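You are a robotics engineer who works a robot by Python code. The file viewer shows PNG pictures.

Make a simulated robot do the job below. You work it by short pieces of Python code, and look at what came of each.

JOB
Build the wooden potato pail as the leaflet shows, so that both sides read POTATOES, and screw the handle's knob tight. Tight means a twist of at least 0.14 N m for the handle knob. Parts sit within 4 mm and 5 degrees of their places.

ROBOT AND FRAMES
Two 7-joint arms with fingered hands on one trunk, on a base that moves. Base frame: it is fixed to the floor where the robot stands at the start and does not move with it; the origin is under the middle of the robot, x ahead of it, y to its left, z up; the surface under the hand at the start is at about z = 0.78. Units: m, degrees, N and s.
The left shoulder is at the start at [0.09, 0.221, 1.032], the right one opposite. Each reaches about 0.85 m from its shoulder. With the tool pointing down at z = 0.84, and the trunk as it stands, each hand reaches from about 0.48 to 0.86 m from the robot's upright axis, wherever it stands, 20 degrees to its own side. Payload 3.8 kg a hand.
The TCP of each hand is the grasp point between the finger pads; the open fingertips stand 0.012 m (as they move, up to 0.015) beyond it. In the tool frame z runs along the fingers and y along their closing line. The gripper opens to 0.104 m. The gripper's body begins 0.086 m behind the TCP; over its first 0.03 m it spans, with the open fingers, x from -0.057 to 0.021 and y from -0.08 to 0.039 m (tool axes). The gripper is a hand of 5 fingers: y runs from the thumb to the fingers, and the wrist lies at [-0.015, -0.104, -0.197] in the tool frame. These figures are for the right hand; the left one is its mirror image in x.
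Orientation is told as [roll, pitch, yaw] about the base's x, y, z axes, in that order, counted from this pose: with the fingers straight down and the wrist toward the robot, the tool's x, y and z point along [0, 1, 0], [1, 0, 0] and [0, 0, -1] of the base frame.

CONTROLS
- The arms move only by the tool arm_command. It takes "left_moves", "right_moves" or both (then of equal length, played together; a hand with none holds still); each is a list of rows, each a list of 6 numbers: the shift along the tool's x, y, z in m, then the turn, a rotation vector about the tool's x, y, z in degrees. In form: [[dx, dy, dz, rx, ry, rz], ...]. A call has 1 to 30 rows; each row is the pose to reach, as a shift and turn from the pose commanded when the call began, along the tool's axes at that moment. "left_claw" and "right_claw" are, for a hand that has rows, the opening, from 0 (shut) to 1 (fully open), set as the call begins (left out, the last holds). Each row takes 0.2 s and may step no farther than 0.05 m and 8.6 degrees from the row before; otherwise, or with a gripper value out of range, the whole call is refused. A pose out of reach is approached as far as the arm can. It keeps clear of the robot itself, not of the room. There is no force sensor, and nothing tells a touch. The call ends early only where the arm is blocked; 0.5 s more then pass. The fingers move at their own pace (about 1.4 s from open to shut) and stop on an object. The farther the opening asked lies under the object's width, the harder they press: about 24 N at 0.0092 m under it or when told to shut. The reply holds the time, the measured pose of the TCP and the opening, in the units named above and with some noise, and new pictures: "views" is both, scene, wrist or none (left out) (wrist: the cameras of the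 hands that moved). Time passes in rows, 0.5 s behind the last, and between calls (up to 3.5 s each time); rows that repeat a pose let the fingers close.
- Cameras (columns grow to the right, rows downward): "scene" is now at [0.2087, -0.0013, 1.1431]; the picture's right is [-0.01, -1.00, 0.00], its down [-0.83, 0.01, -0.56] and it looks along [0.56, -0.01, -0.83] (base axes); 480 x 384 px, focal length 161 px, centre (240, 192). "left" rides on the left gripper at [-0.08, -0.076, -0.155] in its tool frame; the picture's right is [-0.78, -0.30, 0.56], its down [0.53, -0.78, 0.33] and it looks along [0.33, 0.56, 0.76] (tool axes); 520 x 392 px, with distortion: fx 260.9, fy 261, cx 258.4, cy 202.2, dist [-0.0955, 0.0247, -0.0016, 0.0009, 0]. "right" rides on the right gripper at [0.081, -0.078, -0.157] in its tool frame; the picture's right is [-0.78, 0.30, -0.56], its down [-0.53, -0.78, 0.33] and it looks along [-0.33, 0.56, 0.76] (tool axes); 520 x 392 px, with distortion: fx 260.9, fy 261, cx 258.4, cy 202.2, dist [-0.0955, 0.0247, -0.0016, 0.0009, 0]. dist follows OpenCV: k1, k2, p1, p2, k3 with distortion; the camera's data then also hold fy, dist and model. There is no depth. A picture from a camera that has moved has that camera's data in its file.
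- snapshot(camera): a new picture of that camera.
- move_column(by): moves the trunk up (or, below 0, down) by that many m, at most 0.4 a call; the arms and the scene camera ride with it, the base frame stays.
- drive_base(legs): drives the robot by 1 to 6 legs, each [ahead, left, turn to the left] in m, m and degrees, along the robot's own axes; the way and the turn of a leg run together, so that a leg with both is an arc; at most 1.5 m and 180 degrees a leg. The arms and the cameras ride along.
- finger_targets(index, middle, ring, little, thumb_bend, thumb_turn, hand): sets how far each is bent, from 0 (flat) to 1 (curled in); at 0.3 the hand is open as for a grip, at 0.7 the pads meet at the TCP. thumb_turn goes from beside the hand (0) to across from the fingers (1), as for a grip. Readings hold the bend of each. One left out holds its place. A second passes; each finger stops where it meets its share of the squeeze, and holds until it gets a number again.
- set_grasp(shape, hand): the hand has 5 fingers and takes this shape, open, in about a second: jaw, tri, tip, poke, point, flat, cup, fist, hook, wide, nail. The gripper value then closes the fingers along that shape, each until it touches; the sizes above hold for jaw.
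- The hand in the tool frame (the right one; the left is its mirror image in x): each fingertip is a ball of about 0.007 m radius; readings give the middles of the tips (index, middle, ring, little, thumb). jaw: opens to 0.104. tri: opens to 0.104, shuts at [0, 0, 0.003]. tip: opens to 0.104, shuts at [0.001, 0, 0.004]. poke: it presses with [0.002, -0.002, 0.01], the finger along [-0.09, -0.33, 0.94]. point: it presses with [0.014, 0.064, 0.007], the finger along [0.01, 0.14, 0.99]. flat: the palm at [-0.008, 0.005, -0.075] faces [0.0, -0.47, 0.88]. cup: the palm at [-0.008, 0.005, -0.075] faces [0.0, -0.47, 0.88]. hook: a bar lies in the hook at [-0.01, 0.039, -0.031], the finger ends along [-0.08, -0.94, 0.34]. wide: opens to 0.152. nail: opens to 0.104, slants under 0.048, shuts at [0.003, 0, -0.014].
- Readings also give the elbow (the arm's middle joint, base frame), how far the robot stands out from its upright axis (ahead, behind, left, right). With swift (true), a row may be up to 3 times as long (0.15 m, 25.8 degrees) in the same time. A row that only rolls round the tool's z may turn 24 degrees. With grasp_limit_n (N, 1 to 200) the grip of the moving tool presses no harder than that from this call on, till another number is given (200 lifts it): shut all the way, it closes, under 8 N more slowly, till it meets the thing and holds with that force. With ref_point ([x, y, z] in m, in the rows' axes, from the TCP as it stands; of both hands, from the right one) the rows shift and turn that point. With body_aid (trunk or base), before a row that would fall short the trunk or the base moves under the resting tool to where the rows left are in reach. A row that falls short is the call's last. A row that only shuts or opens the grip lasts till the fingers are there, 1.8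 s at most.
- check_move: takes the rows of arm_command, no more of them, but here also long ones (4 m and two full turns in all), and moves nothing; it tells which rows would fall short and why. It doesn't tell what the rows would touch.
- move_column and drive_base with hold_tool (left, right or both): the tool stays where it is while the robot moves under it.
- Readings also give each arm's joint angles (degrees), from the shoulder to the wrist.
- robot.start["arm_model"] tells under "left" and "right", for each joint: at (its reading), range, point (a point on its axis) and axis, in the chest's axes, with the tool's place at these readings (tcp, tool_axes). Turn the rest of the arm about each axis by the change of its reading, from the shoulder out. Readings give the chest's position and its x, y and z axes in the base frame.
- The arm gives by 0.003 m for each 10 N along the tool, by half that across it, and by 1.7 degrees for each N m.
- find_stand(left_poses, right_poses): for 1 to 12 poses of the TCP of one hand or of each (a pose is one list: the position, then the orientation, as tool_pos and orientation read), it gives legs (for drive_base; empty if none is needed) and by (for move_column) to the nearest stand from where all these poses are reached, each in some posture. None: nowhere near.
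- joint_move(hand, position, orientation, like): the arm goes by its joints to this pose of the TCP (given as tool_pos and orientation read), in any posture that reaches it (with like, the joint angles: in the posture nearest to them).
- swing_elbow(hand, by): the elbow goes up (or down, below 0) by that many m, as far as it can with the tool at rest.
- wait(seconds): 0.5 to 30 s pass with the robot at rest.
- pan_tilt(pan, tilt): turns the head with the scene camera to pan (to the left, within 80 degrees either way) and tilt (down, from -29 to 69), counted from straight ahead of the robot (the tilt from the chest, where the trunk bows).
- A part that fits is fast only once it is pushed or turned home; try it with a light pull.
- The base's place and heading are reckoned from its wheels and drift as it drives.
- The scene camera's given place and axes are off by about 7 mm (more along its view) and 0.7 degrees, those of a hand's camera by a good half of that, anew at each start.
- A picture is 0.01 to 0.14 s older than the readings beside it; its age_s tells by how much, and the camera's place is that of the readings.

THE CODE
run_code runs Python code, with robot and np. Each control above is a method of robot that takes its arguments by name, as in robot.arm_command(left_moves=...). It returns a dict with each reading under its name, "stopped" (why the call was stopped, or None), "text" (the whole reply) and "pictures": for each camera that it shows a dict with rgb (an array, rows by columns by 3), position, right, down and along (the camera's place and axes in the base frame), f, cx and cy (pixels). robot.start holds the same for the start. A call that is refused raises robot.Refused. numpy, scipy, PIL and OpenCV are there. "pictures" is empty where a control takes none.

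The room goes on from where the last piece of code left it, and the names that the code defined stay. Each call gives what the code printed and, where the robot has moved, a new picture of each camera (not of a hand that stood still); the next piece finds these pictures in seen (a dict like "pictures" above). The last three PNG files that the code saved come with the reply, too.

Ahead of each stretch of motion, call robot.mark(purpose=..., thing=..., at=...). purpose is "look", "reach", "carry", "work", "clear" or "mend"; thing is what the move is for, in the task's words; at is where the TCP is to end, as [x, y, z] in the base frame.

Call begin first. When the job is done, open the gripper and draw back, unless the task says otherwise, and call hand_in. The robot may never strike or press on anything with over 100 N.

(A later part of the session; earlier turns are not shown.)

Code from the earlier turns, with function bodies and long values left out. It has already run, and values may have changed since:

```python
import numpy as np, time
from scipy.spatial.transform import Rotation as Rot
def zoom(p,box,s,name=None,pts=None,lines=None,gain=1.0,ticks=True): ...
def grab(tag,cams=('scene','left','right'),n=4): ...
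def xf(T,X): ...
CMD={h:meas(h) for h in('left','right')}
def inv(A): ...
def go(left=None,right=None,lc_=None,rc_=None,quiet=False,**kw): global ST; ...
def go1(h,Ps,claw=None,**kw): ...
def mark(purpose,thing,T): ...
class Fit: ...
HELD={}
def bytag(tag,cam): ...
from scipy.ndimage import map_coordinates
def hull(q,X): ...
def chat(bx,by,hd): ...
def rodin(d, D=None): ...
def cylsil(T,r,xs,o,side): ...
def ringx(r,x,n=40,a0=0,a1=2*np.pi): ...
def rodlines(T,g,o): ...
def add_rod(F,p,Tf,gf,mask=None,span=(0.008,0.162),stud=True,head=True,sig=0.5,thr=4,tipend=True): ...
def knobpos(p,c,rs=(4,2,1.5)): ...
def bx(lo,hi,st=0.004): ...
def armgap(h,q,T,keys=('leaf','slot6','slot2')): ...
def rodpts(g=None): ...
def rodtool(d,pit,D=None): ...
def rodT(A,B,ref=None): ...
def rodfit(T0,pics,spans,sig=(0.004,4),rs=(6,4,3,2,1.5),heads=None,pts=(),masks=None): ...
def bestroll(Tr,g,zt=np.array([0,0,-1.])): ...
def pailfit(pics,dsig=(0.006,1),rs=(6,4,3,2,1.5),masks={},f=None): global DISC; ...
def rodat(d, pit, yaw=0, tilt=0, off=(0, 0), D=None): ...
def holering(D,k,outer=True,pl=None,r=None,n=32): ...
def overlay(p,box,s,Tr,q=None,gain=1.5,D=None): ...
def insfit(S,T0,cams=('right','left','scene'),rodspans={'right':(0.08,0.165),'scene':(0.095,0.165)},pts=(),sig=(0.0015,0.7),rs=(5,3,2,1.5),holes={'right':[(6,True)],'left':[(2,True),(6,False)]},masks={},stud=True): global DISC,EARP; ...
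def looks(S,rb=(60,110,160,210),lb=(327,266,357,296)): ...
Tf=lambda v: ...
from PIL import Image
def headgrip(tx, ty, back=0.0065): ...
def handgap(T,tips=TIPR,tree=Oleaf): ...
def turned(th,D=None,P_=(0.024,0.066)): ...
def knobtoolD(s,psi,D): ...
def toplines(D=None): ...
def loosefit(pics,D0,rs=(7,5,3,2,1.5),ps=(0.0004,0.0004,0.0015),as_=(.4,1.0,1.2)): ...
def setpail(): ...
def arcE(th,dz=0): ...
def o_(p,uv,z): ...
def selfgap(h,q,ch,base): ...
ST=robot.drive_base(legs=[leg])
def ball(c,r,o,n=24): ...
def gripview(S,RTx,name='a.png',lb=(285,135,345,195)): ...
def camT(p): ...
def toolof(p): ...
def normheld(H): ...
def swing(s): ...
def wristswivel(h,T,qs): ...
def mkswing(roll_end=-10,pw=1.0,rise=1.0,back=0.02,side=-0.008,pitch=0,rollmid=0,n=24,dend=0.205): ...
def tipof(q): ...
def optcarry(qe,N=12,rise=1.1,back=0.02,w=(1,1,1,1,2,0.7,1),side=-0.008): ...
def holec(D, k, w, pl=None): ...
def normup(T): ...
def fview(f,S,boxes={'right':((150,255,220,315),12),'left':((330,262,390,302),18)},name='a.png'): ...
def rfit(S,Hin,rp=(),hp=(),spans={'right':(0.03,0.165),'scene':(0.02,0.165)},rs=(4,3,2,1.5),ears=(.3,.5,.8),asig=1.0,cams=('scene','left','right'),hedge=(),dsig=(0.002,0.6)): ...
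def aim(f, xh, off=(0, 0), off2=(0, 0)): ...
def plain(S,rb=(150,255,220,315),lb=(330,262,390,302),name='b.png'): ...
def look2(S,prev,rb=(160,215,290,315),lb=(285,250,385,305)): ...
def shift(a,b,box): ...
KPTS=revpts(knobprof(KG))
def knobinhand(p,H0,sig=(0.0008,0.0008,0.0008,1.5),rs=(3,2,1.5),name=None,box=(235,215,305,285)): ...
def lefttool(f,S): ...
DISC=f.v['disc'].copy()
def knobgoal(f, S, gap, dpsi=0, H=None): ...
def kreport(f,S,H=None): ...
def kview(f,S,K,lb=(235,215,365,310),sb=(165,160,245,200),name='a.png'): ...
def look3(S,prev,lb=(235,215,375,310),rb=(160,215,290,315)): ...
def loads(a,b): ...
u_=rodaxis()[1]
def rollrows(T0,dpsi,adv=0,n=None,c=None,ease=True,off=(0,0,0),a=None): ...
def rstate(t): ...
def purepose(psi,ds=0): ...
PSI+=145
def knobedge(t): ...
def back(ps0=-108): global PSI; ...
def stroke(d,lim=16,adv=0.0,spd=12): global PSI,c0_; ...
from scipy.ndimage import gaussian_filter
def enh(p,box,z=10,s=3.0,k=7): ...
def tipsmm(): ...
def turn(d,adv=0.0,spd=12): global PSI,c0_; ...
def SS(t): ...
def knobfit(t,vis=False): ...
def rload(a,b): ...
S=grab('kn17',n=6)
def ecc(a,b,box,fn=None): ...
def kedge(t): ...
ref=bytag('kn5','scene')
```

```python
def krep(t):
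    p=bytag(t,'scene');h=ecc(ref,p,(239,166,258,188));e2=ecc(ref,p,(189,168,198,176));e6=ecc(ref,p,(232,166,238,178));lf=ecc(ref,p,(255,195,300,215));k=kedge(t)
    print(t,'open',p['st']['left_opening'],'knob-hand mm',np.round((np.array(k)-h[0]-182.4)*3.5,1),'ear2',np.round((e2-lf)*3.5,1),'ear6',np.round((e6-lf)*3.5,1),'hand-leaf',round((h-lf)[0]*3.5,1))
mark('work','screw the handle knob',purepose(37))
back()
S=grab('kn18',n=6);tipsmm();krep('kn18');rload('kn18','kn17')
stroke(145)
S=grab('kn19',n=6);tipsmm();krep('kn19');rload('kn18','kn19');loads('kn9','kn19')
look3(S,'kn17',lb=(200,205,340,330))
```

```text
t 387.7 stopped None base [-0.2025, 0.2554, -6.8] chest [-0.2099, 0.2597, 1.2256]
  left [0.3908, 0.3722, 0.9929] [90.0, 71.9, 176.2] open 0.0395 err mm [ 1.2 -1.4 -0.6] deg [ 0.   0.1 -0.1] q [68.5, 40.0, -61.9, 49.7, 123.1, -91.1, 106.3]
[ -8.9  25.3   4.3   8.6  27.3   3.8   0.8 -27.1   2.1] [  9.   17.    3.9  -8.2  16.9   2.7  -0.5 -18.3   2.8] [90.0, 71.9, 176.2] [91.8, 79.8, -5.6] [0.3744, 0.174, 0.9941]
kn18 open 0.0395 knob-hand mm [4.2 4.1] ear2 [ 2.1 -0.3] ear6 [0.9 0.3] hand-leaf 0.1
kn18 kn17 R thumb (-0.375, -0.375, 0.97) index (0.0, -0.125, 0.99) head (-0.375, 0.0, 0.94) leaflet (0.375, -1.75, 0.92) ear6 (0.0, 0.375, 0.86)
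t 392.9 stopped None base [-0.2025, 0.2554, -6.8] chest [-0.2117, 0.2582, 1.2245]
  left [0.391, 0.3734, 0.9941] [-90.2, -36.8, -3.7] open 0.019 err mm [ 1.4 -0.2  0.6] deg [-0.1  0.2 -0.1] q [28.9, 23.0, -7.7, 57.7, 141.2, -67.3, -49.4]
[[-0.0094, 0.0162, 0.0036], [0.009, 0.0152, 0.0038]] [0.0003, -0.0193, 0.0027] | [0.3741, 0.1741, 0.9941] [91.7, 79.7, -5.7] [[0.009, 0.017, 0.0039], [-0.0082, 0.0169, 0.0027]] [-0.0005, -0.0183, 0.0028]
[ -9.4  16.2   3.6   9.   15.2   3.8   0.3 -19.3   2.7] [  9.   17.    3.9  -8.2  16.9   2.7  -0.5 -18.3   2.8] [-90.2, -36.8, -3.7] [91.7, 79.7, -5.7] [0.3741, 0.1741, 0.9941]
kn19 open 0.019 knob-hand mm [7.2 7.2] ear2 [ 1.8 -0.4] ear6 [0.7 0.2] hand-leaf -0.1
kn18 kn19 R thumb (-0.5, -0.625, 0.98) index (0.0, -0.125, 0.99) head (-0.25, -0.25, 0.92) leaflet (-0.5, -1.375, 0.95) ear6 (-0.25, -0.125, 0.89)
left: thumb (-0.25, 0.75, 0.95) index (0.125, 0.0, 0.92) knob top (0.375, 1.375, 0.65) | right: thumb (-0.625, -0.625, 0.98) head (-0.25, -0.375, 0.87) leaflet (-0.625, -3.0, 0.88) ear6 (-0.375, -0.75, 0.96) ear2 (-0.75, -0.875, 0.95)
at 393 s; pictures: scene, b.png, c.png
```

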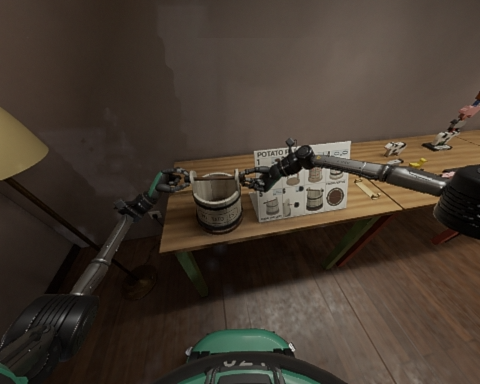

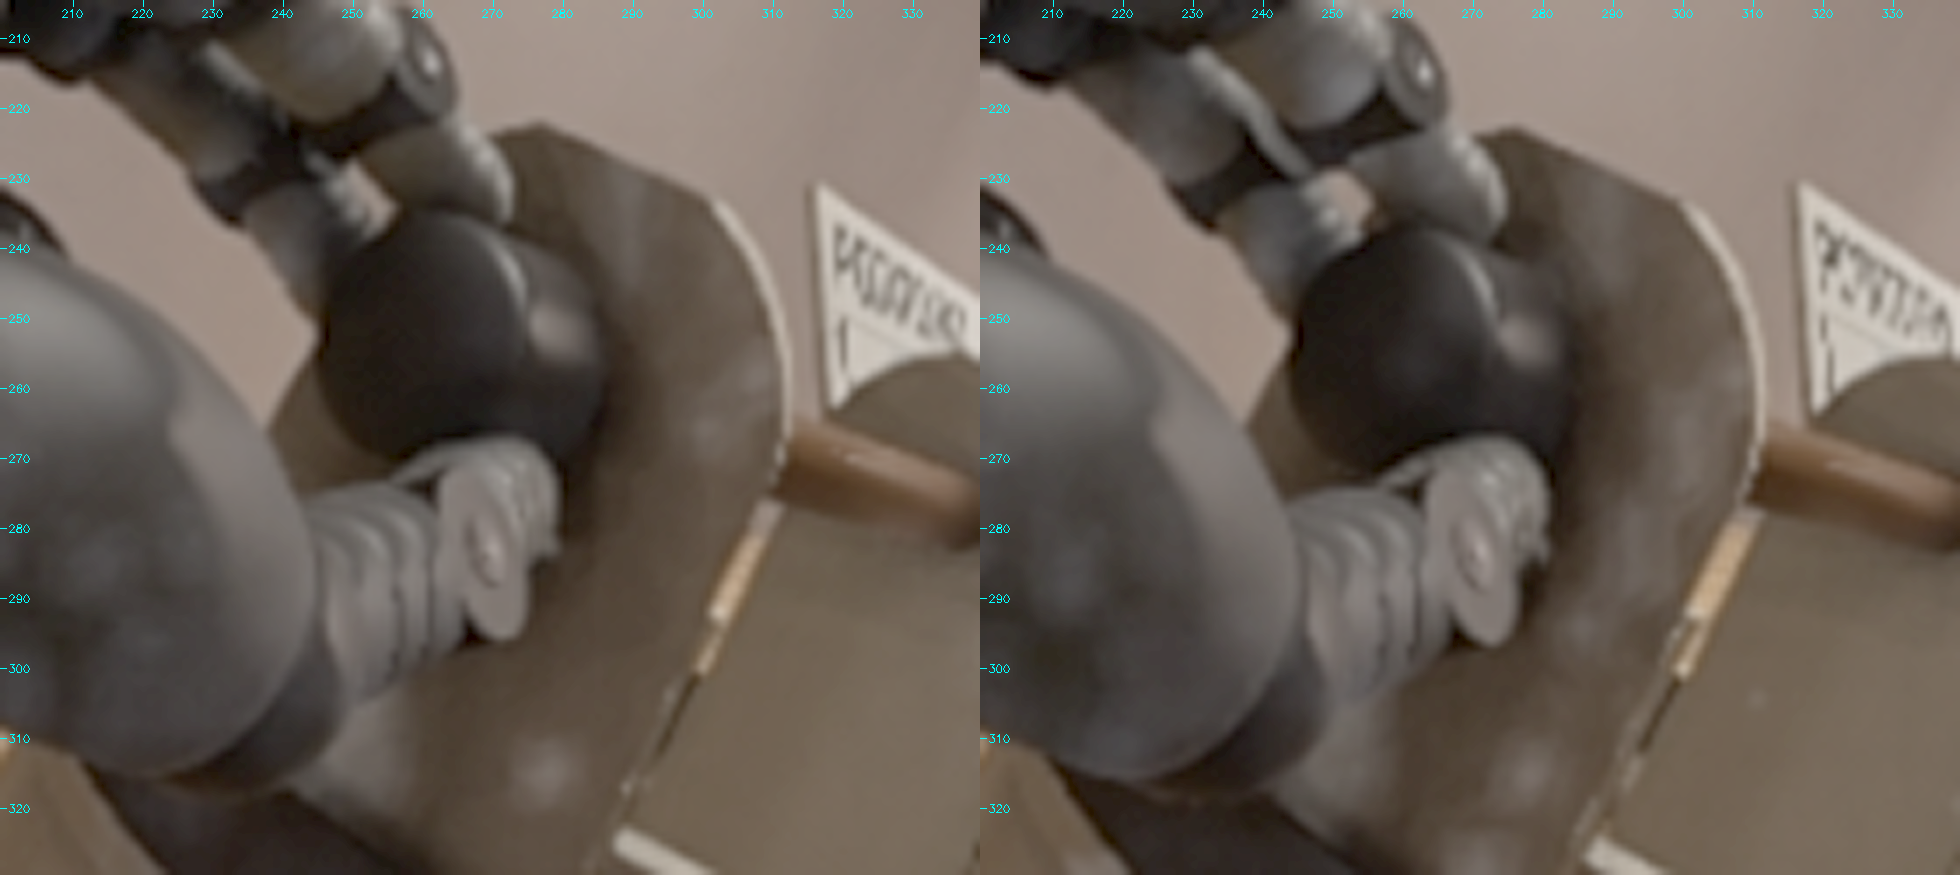

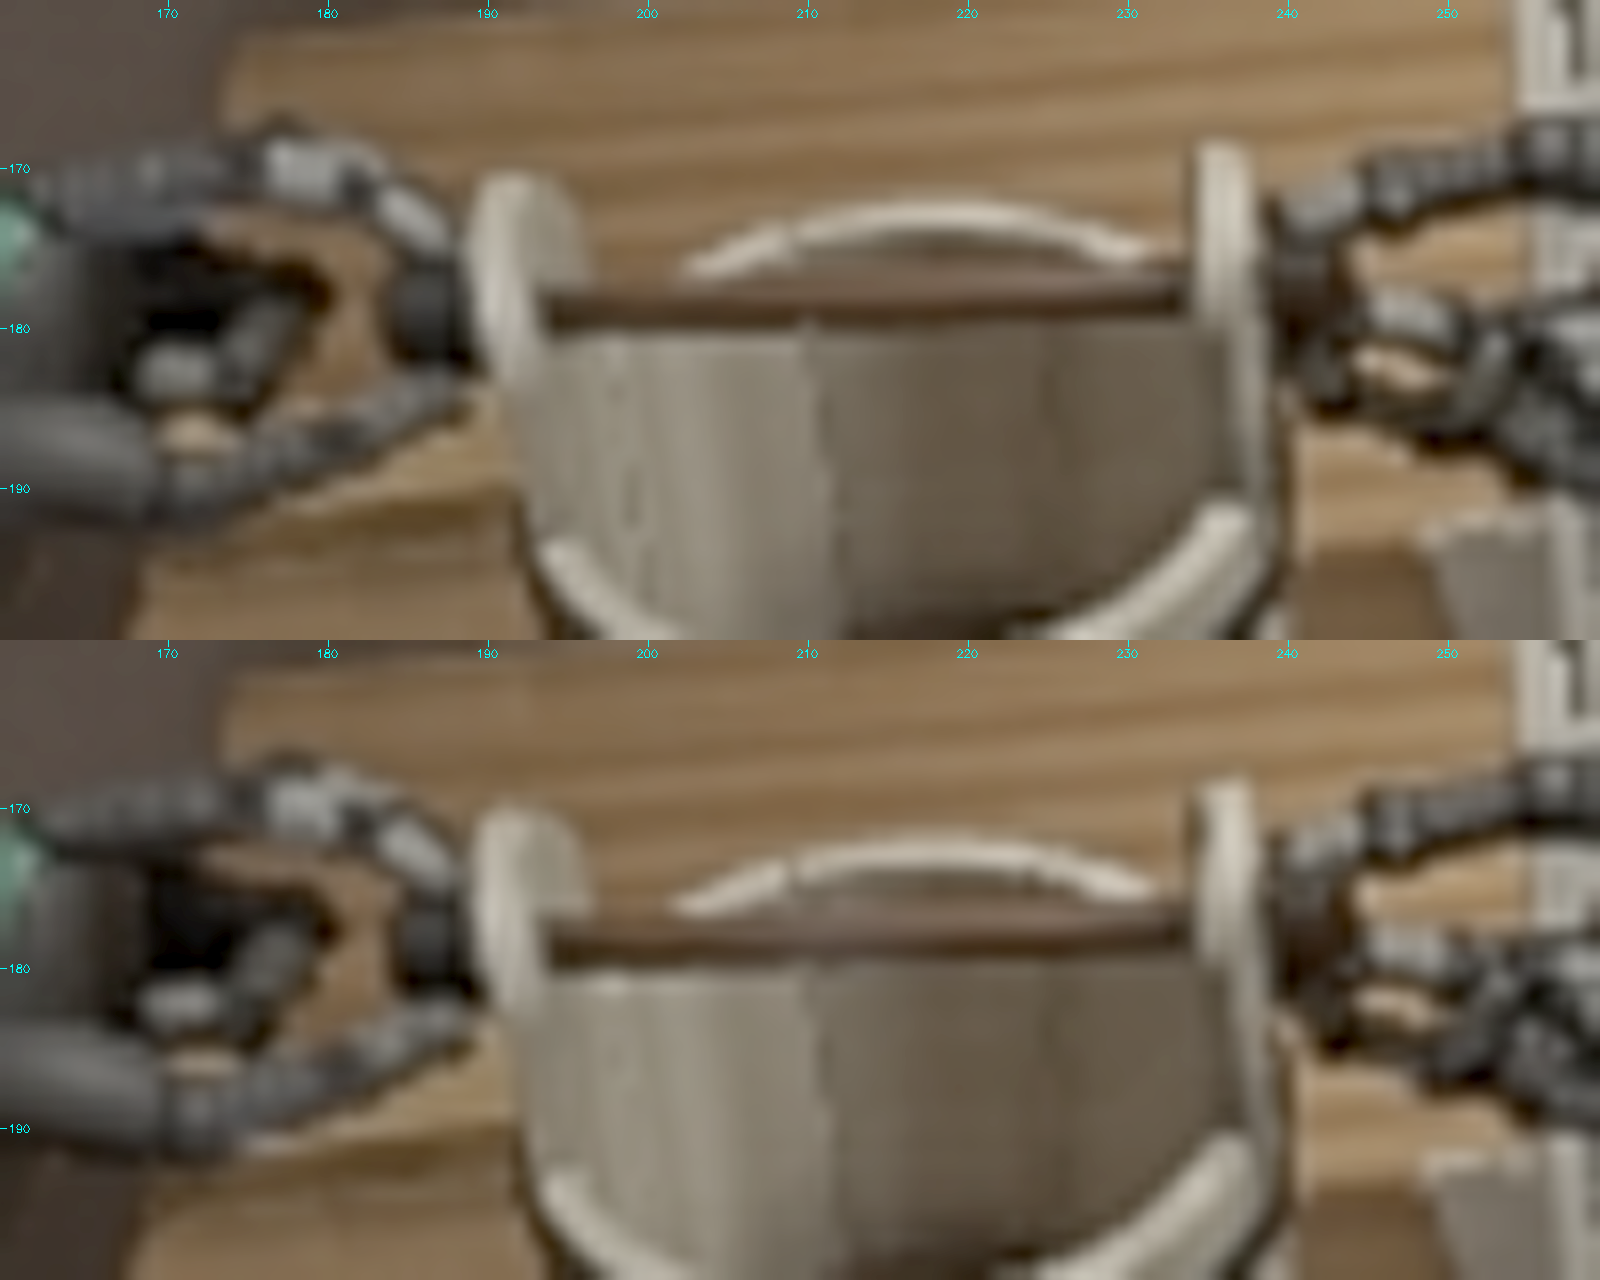

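```python
for t in('kn5','kn16','kn18','kn19'):
    S_=SS(t);print(t);f=loosefit([S_['scene'],S_['left'],S_['right']],DISC)
Image.fromarray(np.vstack([zoom(bytag(t,'scene'),(170,160,256,192),20,gain=1.5) for t in('kn5','kn18')])).save('a.png')
Image.fromarray(np.hstack([zoom(bytag(t,'left'),(225,215,325,305),9,gain=2.4) for t in ('kn5','kn18')])).save('b.png')
```

```text
kn5
disc [ 0.3808  0.2706  0.8042 -3.9006  0.0905] rms 0.71
0 [-0.1  0.  -0.4] [ 0.1  0.4 -0.2] sd z 0.5
1 [-0.1  0.  -0.2] [ 0.1  0.2 -0.6] sd z 0.5
2 [-0.   0.  -0.6] [-0.   0.7  0.1] sd z 0.6
3 [-0.  -0.   0.4] [ 0.1 -0.2  0.3] sd z 1.4
4 [-0.1 -0.   1.5] [ 0.1 -1.   0.3] sd z 0.7
5 [-0.1  0.   1.3] [-0.1 -1.7 -0.2] sd z 1.4
6 [ 0. -0. -1.] [ 0.  -0.4  0.1] sd z 0.5
7 [ 0.   0.  -0.2] [ 0.   0.3 -0.1] sd z 0.5
kn16
disc [ 0.381   0.2707  0.8044 -3.6386  0.0905] rms 0.69
0 [-0.1 -0.  -0.3] [0.2 0.2 0.1] sd z 0.6
1 [-0.1  0.  -0.2] [ 0.2 -0.1 -0.3] sd z 0.5
2 [-0.1 -0.1 -0.4] [ 0.1  0.2 -0.2] sd z 0.6
3 [-0.  -0.   0.4] [ 0.1 -0.1  0.4] sd z 1.4
4 [-0.1 -0.   1.7] [ 0.1 -0.9  0.4] sd z 0.7
5 [-0.1  0.   1.4] [-0.  -1.8 -0.2] sd z 1.4
6 [-0.  -0.  -0.4] [0.2 0.5 1.6] sd z 0.5
7 [ 0.  -0.  -0.2] [0.  0.3 0.1] sd z 0.5
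kn18
disc [ 0.3814  0.2697  0.8044 -3.8594  0.0905] rms 0.67
0 [-0.1  0.  -0.3] [ 0.1  0.3 -0.1] sd z 0.6
1 [-0.1  0.  -0.2] [ 0.1  0.  -0.3] sd z 0.5
2 [-0.  -0.  -0.5] [ 0.1  0.3 -0.3] sd z 0.6
3 [ 0.  -0.   0.3] [0.1 0.1 0.5] sd z 1.4
4 [-0.1 -0.   1.6] [ 0.1 -0.9  0.5] sd z 0.7
5 [-0.1  0.   1.4] [-0.  -2.  -0.1] sd z 1.4
6 [ 0.1 -0.  -0.5] [0.1 0.1 1.4] sd z 0.5
7 [ 0. -0. -0.] [0.  0.3 0. ] sd z 0.5
kn19
disc [ 0.382   0.2718  0.8041 -4.4979  0.0905] rms 0.7
0 [-0.1  0.  -2.1] [ 0.   0.5 -0.8] sd z 0.8
1 [-0.1  0.  -0.8] [ 0.1  0.  -0.2] sd z 0.9
2 [-0.  -0.1 -0.8] [ 0.2  0.4 -0.1] sd z 0.5
3 [-0.  -0.   1.5] [ 0.1 -0.1  0.1] sd z 0.6
4 [-0.  -0.   1.4] [ 0.  -0.2  0.2] sd z 0.6
5 [-0.1 -0.   2. ] [-0.  -0.7  0.2] sd z 0.6
6 [-0.   0.  -1.1] [ 0.  -0.  -0.1] sd z 0.5
7 [ 0.  -0.  -0.2] [0.  0.8 0.4] sd z 0.6
at 393 s; pictures: a.png, b.png
```

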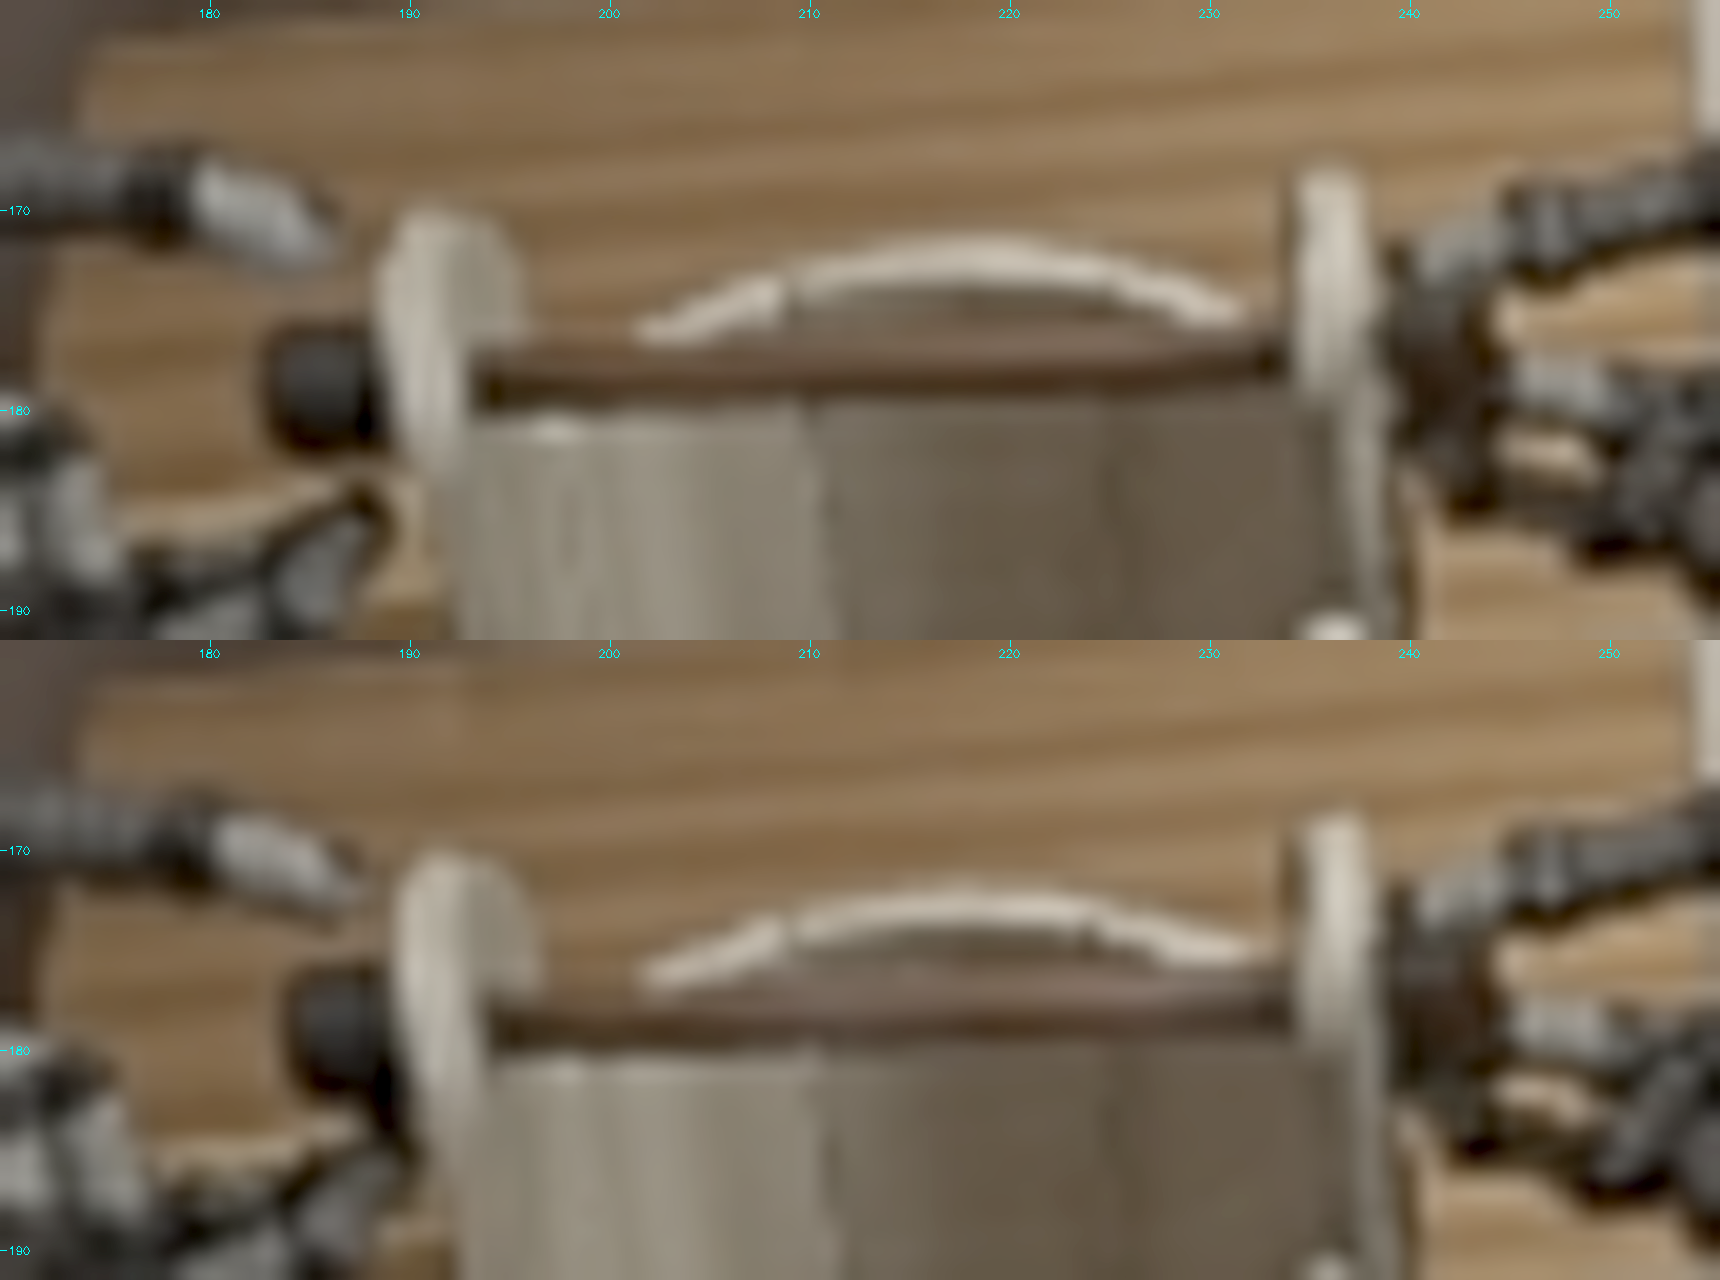

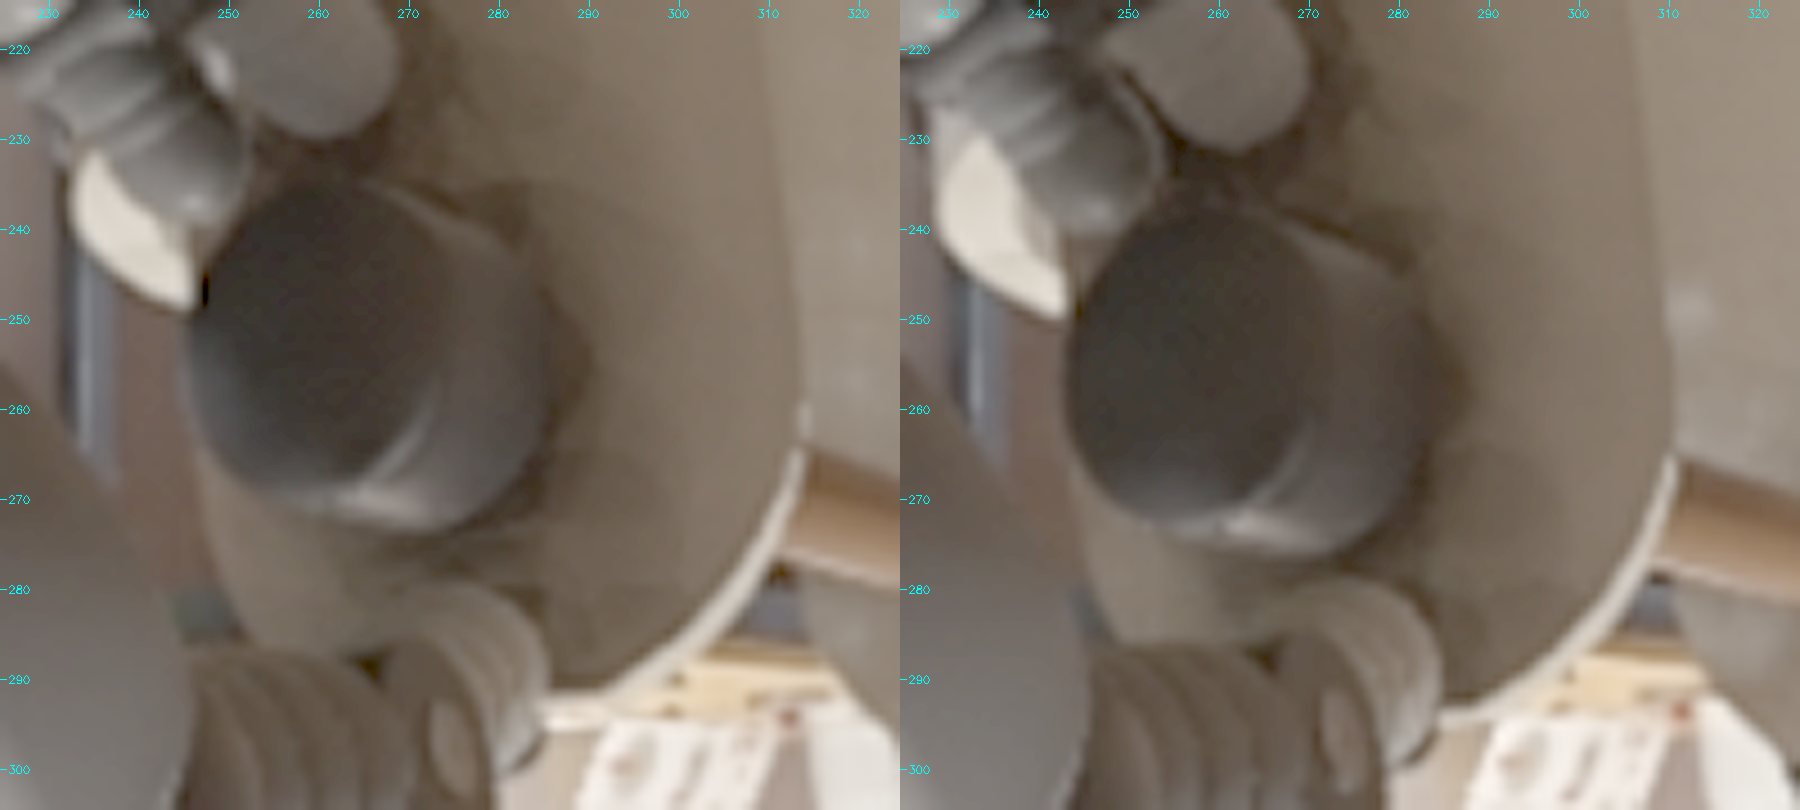

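```python
mark('work','screw the handle knob',purepose(37))
go1('left',[purepose(PSI)],claw=0.38,quiet=True)
n=9;TR0=CMD['right']
go(left=[purepose(p) for p in np.linspace(PSI,-108,n+1)[1:]],right=[(TR0[0]+u_*0.0012*s,TR0[1]) for s in np.linspace(0,1,n+1)[1:]]);PSI=-108
S=grab('kn20',n=6);tipsmm();krep('kn20');rload('kn20','kn19')
stroke(145)
S=grab('kn21',n=6);tipsmm();krep('kn21');rload('kn20','kn21');loads('kn19','kn21')
look3(S,'kn19',lb=(200,205,340,330))
```

```text
t 396.6 stopped None base [-0.2024, 0.2553, -6.8] chest [-0.2104, 0.2583, 1.2245]
  left [0.3889, 0.3741, 0.9923] [89.5, 72.0, 175.7] open 0.0389 err mm [-0.7  0.5 -1.2] deg [ 0.2 -0.  -0.1] q [67.4, 40.2, -59.4, 50.9, 121.4, -91.6, 107.1]
  right [0.3744, 0.1742, 0.9931] [91.8, 79.8, -5.6] open 0.0189 err mm [ 0.9 -1.4 -1.7] deg [ 0.2 -0.3  0.1] q [86.0, 38.1, -99.4, 74.4, -38.3, 44.7, -87.2]
[ -9.   26.9   4.7   9.1  26.8   4.1   0.1 -27.3   2.6] [  8.2  17.5   4.1  -8.5  16.4   2.6  -0.7 -17.7   3. ] [89.5, 72.0, 175.7] [91.8, 79.8, -5.6] [0.3744, 0.1742, 0.9931]
kn20 open 0.0389 knob-hand mm [3.9 3.4] ear2 [ 0.3 -0.5] ear6 [-0.4  0.1] hand-leaf -1.0
kn20 kn19 R thumb (-0.125, -0.125, 0.99) index (-0.125, -0.125, 0.97) head (-0.125, -0.125, 0.93) leaflet (-0.875, -0.25, 0.98) ear6 (-0.25, -0.125, 0.89)
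t 401.5 stopped None base [-0.2025, 0.2553, -6.8] chest [-0.2109, 0.2587, 1.2245]
  left [0.3888, 0.3741, 0.9929] [-90.1, -37.2, -3.7] open 0.0162 err mm [-0.8  0.5 -0.6] deg [-0.1 -0.2 -0. ] q [28.2, 21.4, -4.6, 58.4, 138.0, -68.2, -48.3]
[[-0.009, 0.0147, 0.0039], [0.009, 0.0133, 0.0043]] [-0.0003, -0.0203, 0.0028] | [0.3725, 0.1758, 0.9944] [91.7, 79.7, -5.7] [[0.0089, 0.0152, 0.0038], [-0.009, 0.0171, 0.0048]] [-0.0007, -0.0177, 0.003]
[ -9.   14.7   3.9   9.   13.3   4.3  -0.3 -20.3   2.8] [  8.9  15.2   3.8  -9.   17.1   4.8  -0.7 -17.7   3. ] [-90.1, -37.2, -3.7] [91.7, 79.7, -5.7] [0.3725, 0.1758, 0.9944]
kn21 open 0.0162 knob-hand mm [5.3 4.5] ear2 [0.3 0.6] ear6 [-0.3  0.5] hand-leaf -0.8
kn20 kn21 R thumb (0.5, 0.25, 0.97) index (-0.25, -0.125, 0.98) head (0.25, 0.25, 0.9) leaflet (-1.125, -2.625, 0.91) ear6 (0.625, 0.625, 0.81)
left: thumb (0.375, 1.375, 0.87) index (0.625, 2.0, 0.83) knob top (0.5, 1.125, 0.75) | right: thumb (0.625, 0.375, 0.99) head (0.5, 0.375, 0.91) leaflet (-0.125, -2.375, 0.91) ear6 (0.875, 0.625, 0.87) ear2 (1.5, 0.875, 0.89)
at 402 s; pictures: scene, left, b.png, c.png
```

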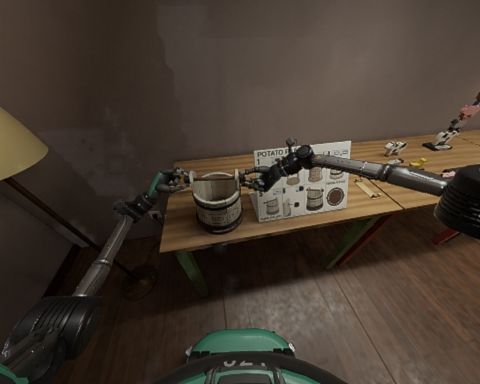

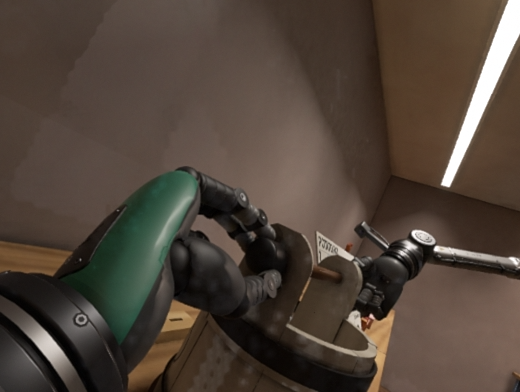

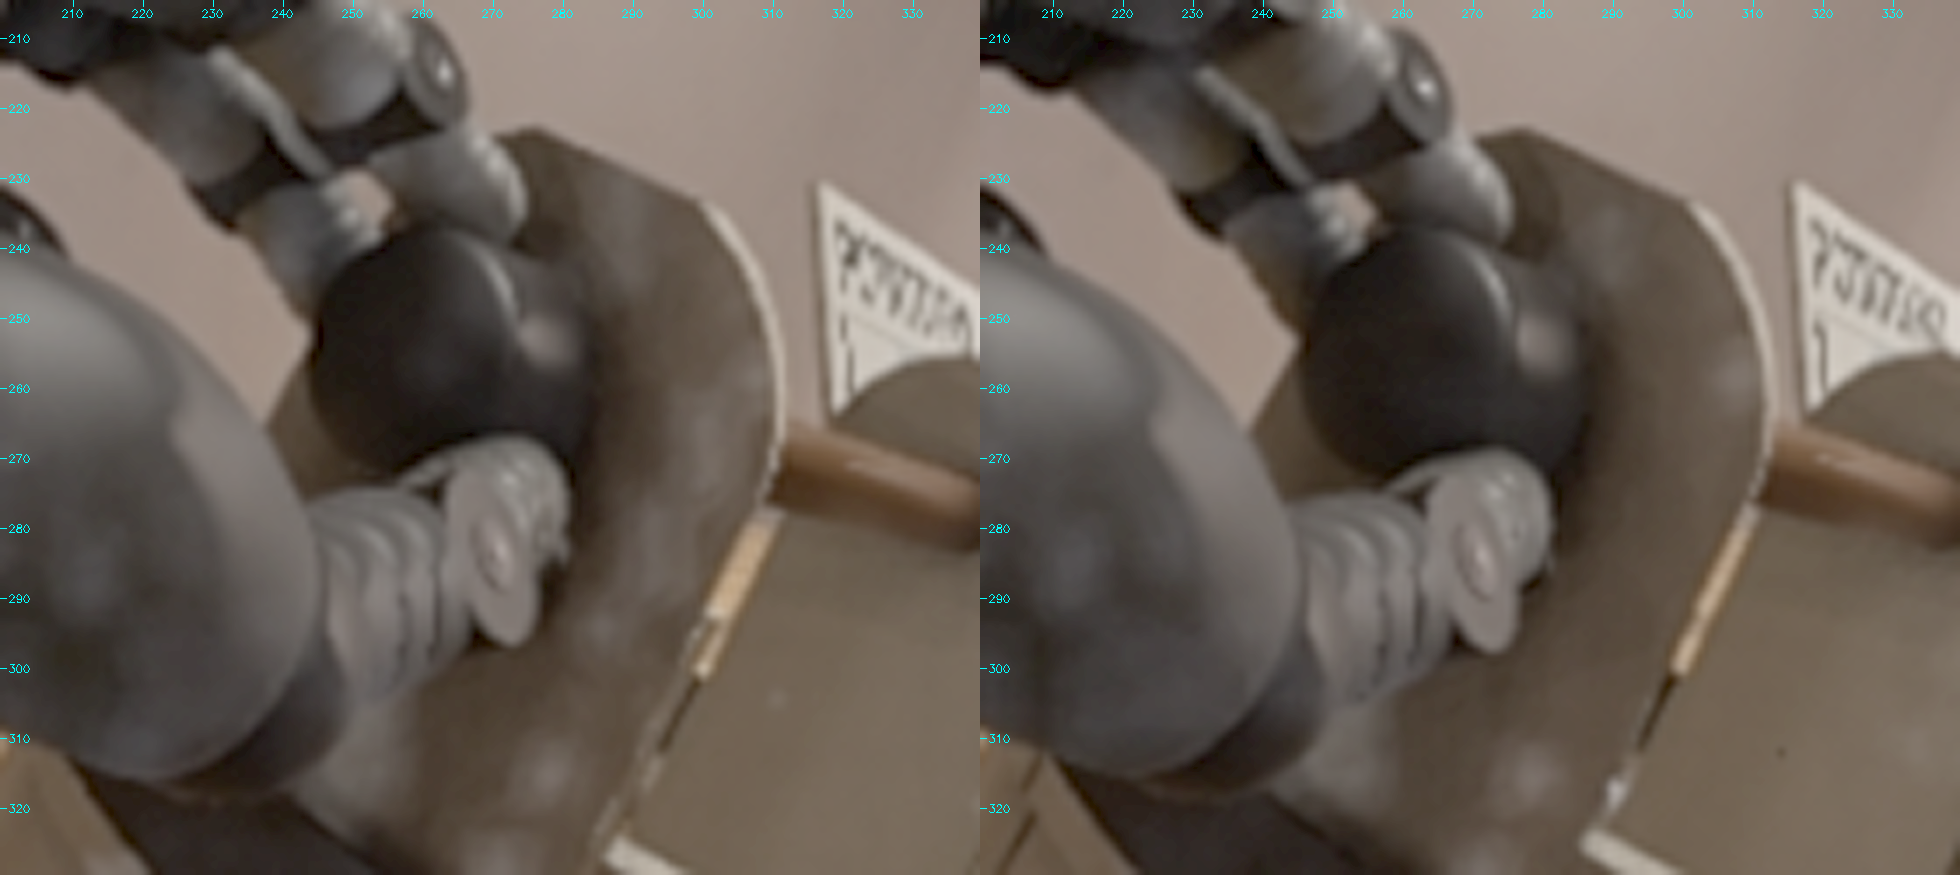

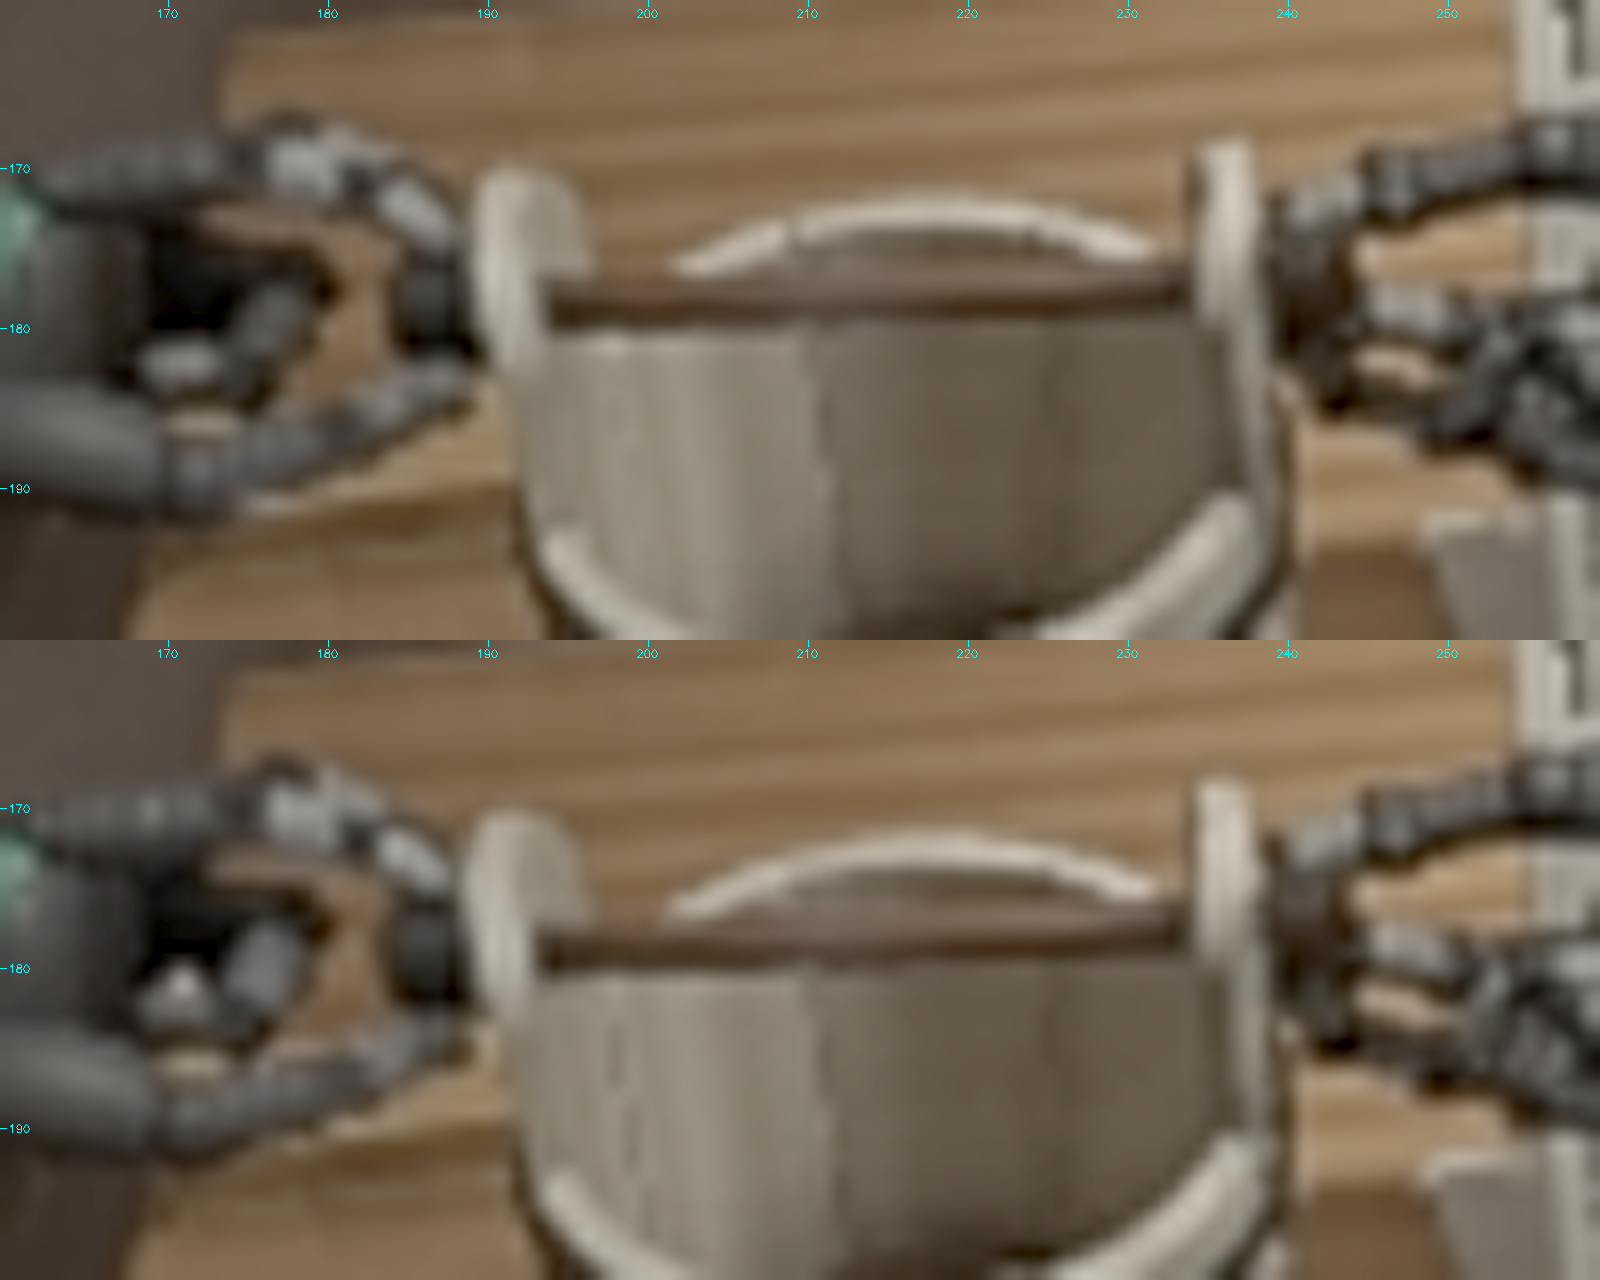

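```python
Rs=[];Ps_=[]
for i in range(8):
    p=robot.snapshot(camera='right')['pictures']['right'];Rs.append(np.array([p['right'],p['down'],p['along']]).T);Ps_.append(p['position'])
print(np.round(np.array([np.degrees(Rot.from_matrix(r@Rs[0].T).as_rotvec()) for r in Rs]),3));print(np.round((np.array(Ps_)-Ps_[0])*1e3,2))
def rollof(t,h,ref_):
    a,b=bytag(ref_,h),bytag(t,h);return np.degrees(Rot.from_matrix(np.array([b['right'],b['down'],b['along']]).T@np.array([a['right'],a['down'],a['along']])).as_rotvec())
for t in ['kn%d'%i for i in range(5,22)]:
    s=bytag(t,'left')['st'];print(t,s['left_opening'],s['left_orientation'][1],'R',np.round(rollof(t,'right','kn5'),2),'L',np.round(rollof(t,'left','kn7' if s['left_orientation'][1]<0 else 'kn5'),2))
```

```text
[[ 0. -0.  0.]
 [ 0. -0.  0.]
 [ 0. -0.  0.]
 [ 0. -0.  0.]
 [ 0. -0.  0.]
 [ 0. -0.  0.]
 [ 0. -0.  0.]
 [ 0. -0.  0.]]
[[0. 0. 0.]
 [0. 0. 0.]
 [0. 0. 0.]
 [0. 0. 0.]
 [0. 0. 0.]
 [0. 0. 0.]
 [0. 0. 0.]
 [0. 0. 0.]]
kn5 0.043 72.0 R [-0.  0. -0.] L [-0.  0.  0.]
kn6 0.0148 71.8 R [ 0.01  0.01 -0.  ] L [-0.11  0.03 -0.1 ]
kn7 0.017 -37.0 R [ 0.07 -0.1  -0.1 ] L [-0. -0.  0.]
kn8 0.0395 72.1 R [ 0.1  -0.   -0.02] L [ 0.15 -0.13  0.11]
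kn9 0.0176 -37.0 R [ 0.1  -0.05 -0.04] L [ 0.1  -0.11  0.06]
kn10 0.0176 -36.9 R [ 0.05 -0.14  0.01] L [ 0.14  0.07 -0.06]
kn11 0.0404 72.0 R [-0.13  0.   -0.06] L [-0.14 -0.12  0.19]
kn12 0.0182 -37.0 R [-0.12 -0.05 -0.08] L [-0.18 -0.06 -0.2 ]
kn13 0.0381 71.7 R [-0.1   0.01 -0.06] L [-0.06  0.19  0.06]
kn14 0.0185 72.0 R [-0.1   0.02 -0.05] L [-0.14 -0.03 -0.07]
kn15 0.0191 -37.0 R [-0.12 -0.05 -0.06] L [ 0.17  0.02 -0.06]
kn16 0.0387 71.9 R [-0.08  0.01 -0.04] L [-0.01  0.02  0.04]
kn17 0.0198 -37.2 R [ 0.   -0.07 -0.06] L [-0.28 -0.1  -0.32]
kn18 0.0395 71.9 R [-0.09  0.01 -0.09] L [-0.22 -0.01  0.09]
kn19 0.019 -36.8 R [-0.11 -0.05 -0.11] L [-0.12  0.23 -0.36]
kn20 0.0389 72.0 R [-0.05 -0.01 -0.02] L [-0.04 -0.08  0.05]
kn21 0.0162 -37.2 R [-0.05 -0.05 -0.  ] L [-0.15 -0.15 -0.3 ]
at 402 s; pictures: none, as the robot has not moved
```

```python
def twist(t,ref_):
    r=rollof(t,'right',ref_);print(t,'right twist deg',np.round(r,3),'-> N m',round(-(r@u_)/1.7,3));return -(r@u_)/1.7
mark('work','screw the handle knob',purepose(37))
back()
S=grab('kn22',n=6);tipsmm();krep('kn22')
stroke(145)
S=grab('kn23',n=6);tipsmm();krep('kn23');rload('kn22','kn23');twist('kn23','kn22')
look3(S,'kn21',lb=(200,205,340,330))
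```

```text
t 405.5 stopped None base [-0.2025, 0.2553, -6.8] chest [-0.2104, 0.2583, 1.224]
  left [0.3898, 0.3749, 0.9935] [89.1, 71.8, 175.6] open 0.0384 err mm [0.2 1.3 0. ] deg [0.3 0.2 0.2] q [66.9, 40.2, -58.4, 51.2, 120.7, -91.7, 107.8]
[ -9.2  25.8   4.3   9.   26.9   3.7   1.1 -28.2   2.9] [  9.3  15.5   5.1  -9.   17.1   4.8  -0.7 -17.7   3. ] [89.1, 71.8, 175.6] [91.7, 79.9, -5.6] [0.3729, 0.1753, 0.9942]
kn22 open 0.0384 knob-hand mm [4.2 3.8] ear2 [ 0.7 -0.3] ear6 [-0.2  0.1] hand-leaf -0.7
t 410.5 stopped None base [-0.2025, 0.2553, -6.8] chest [-0.2111, 0.2582, 1.2247]
  left [0.39, 0.3719, 0.9951] [-90.5, -37.3, -3.1] open 0.0161 err mm [ 0.4 -1.7  1.6] deg [-0.4 -0.3  0.3] q [28.4, 21.4, -4.8, 58.0, 138.5, -68.0, -48.8]
[[-0.0101, 0.0111, 0.004], [0.0082, 0.0122, 0.0031]] [0.0062, -0.0196, 0.0018] | [0.3724, 0.1745, 0.9952] [91.1, 80.0, -6.2] [[0.0064, 0.0103, 0.0033], [-0.0091, 0.0067, 0.0003]] [0.0037, 0.0011, -0.0023]
[-10.1  11.1   4.    8.2  12.2   3.1   6.2 -19.6   1.8] [ 6.4 10.3  3.3 -9.1  6.7  0.3  3.7  1.1 -2.3] [-90.5, -37.3, -3.1] [91.1, 80.0, -6.2] [0.3724, 0.1745, 0.9952]
kn23 open 0.0161 knob-hand mm [2.5 2.6] ear2 [ 1.2 -0.5] ear6 [ -3.9 -12.5] hand-leaf 2.9
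kn22 kn23 R thumb (-3.0, -3.0, 0.23) index (-3.0, -2.375, 0.11) head (2.25, 0.0, 0.14) leaflet (-2.875, -1.25, 0.92) ear6 (-1.375, -0.375, 0.27)
kn23 right twist deg [-0.018  0.207  0.118] -> N m -0.121
at 411 s; pictures: scene, right, b.png, c.png
```

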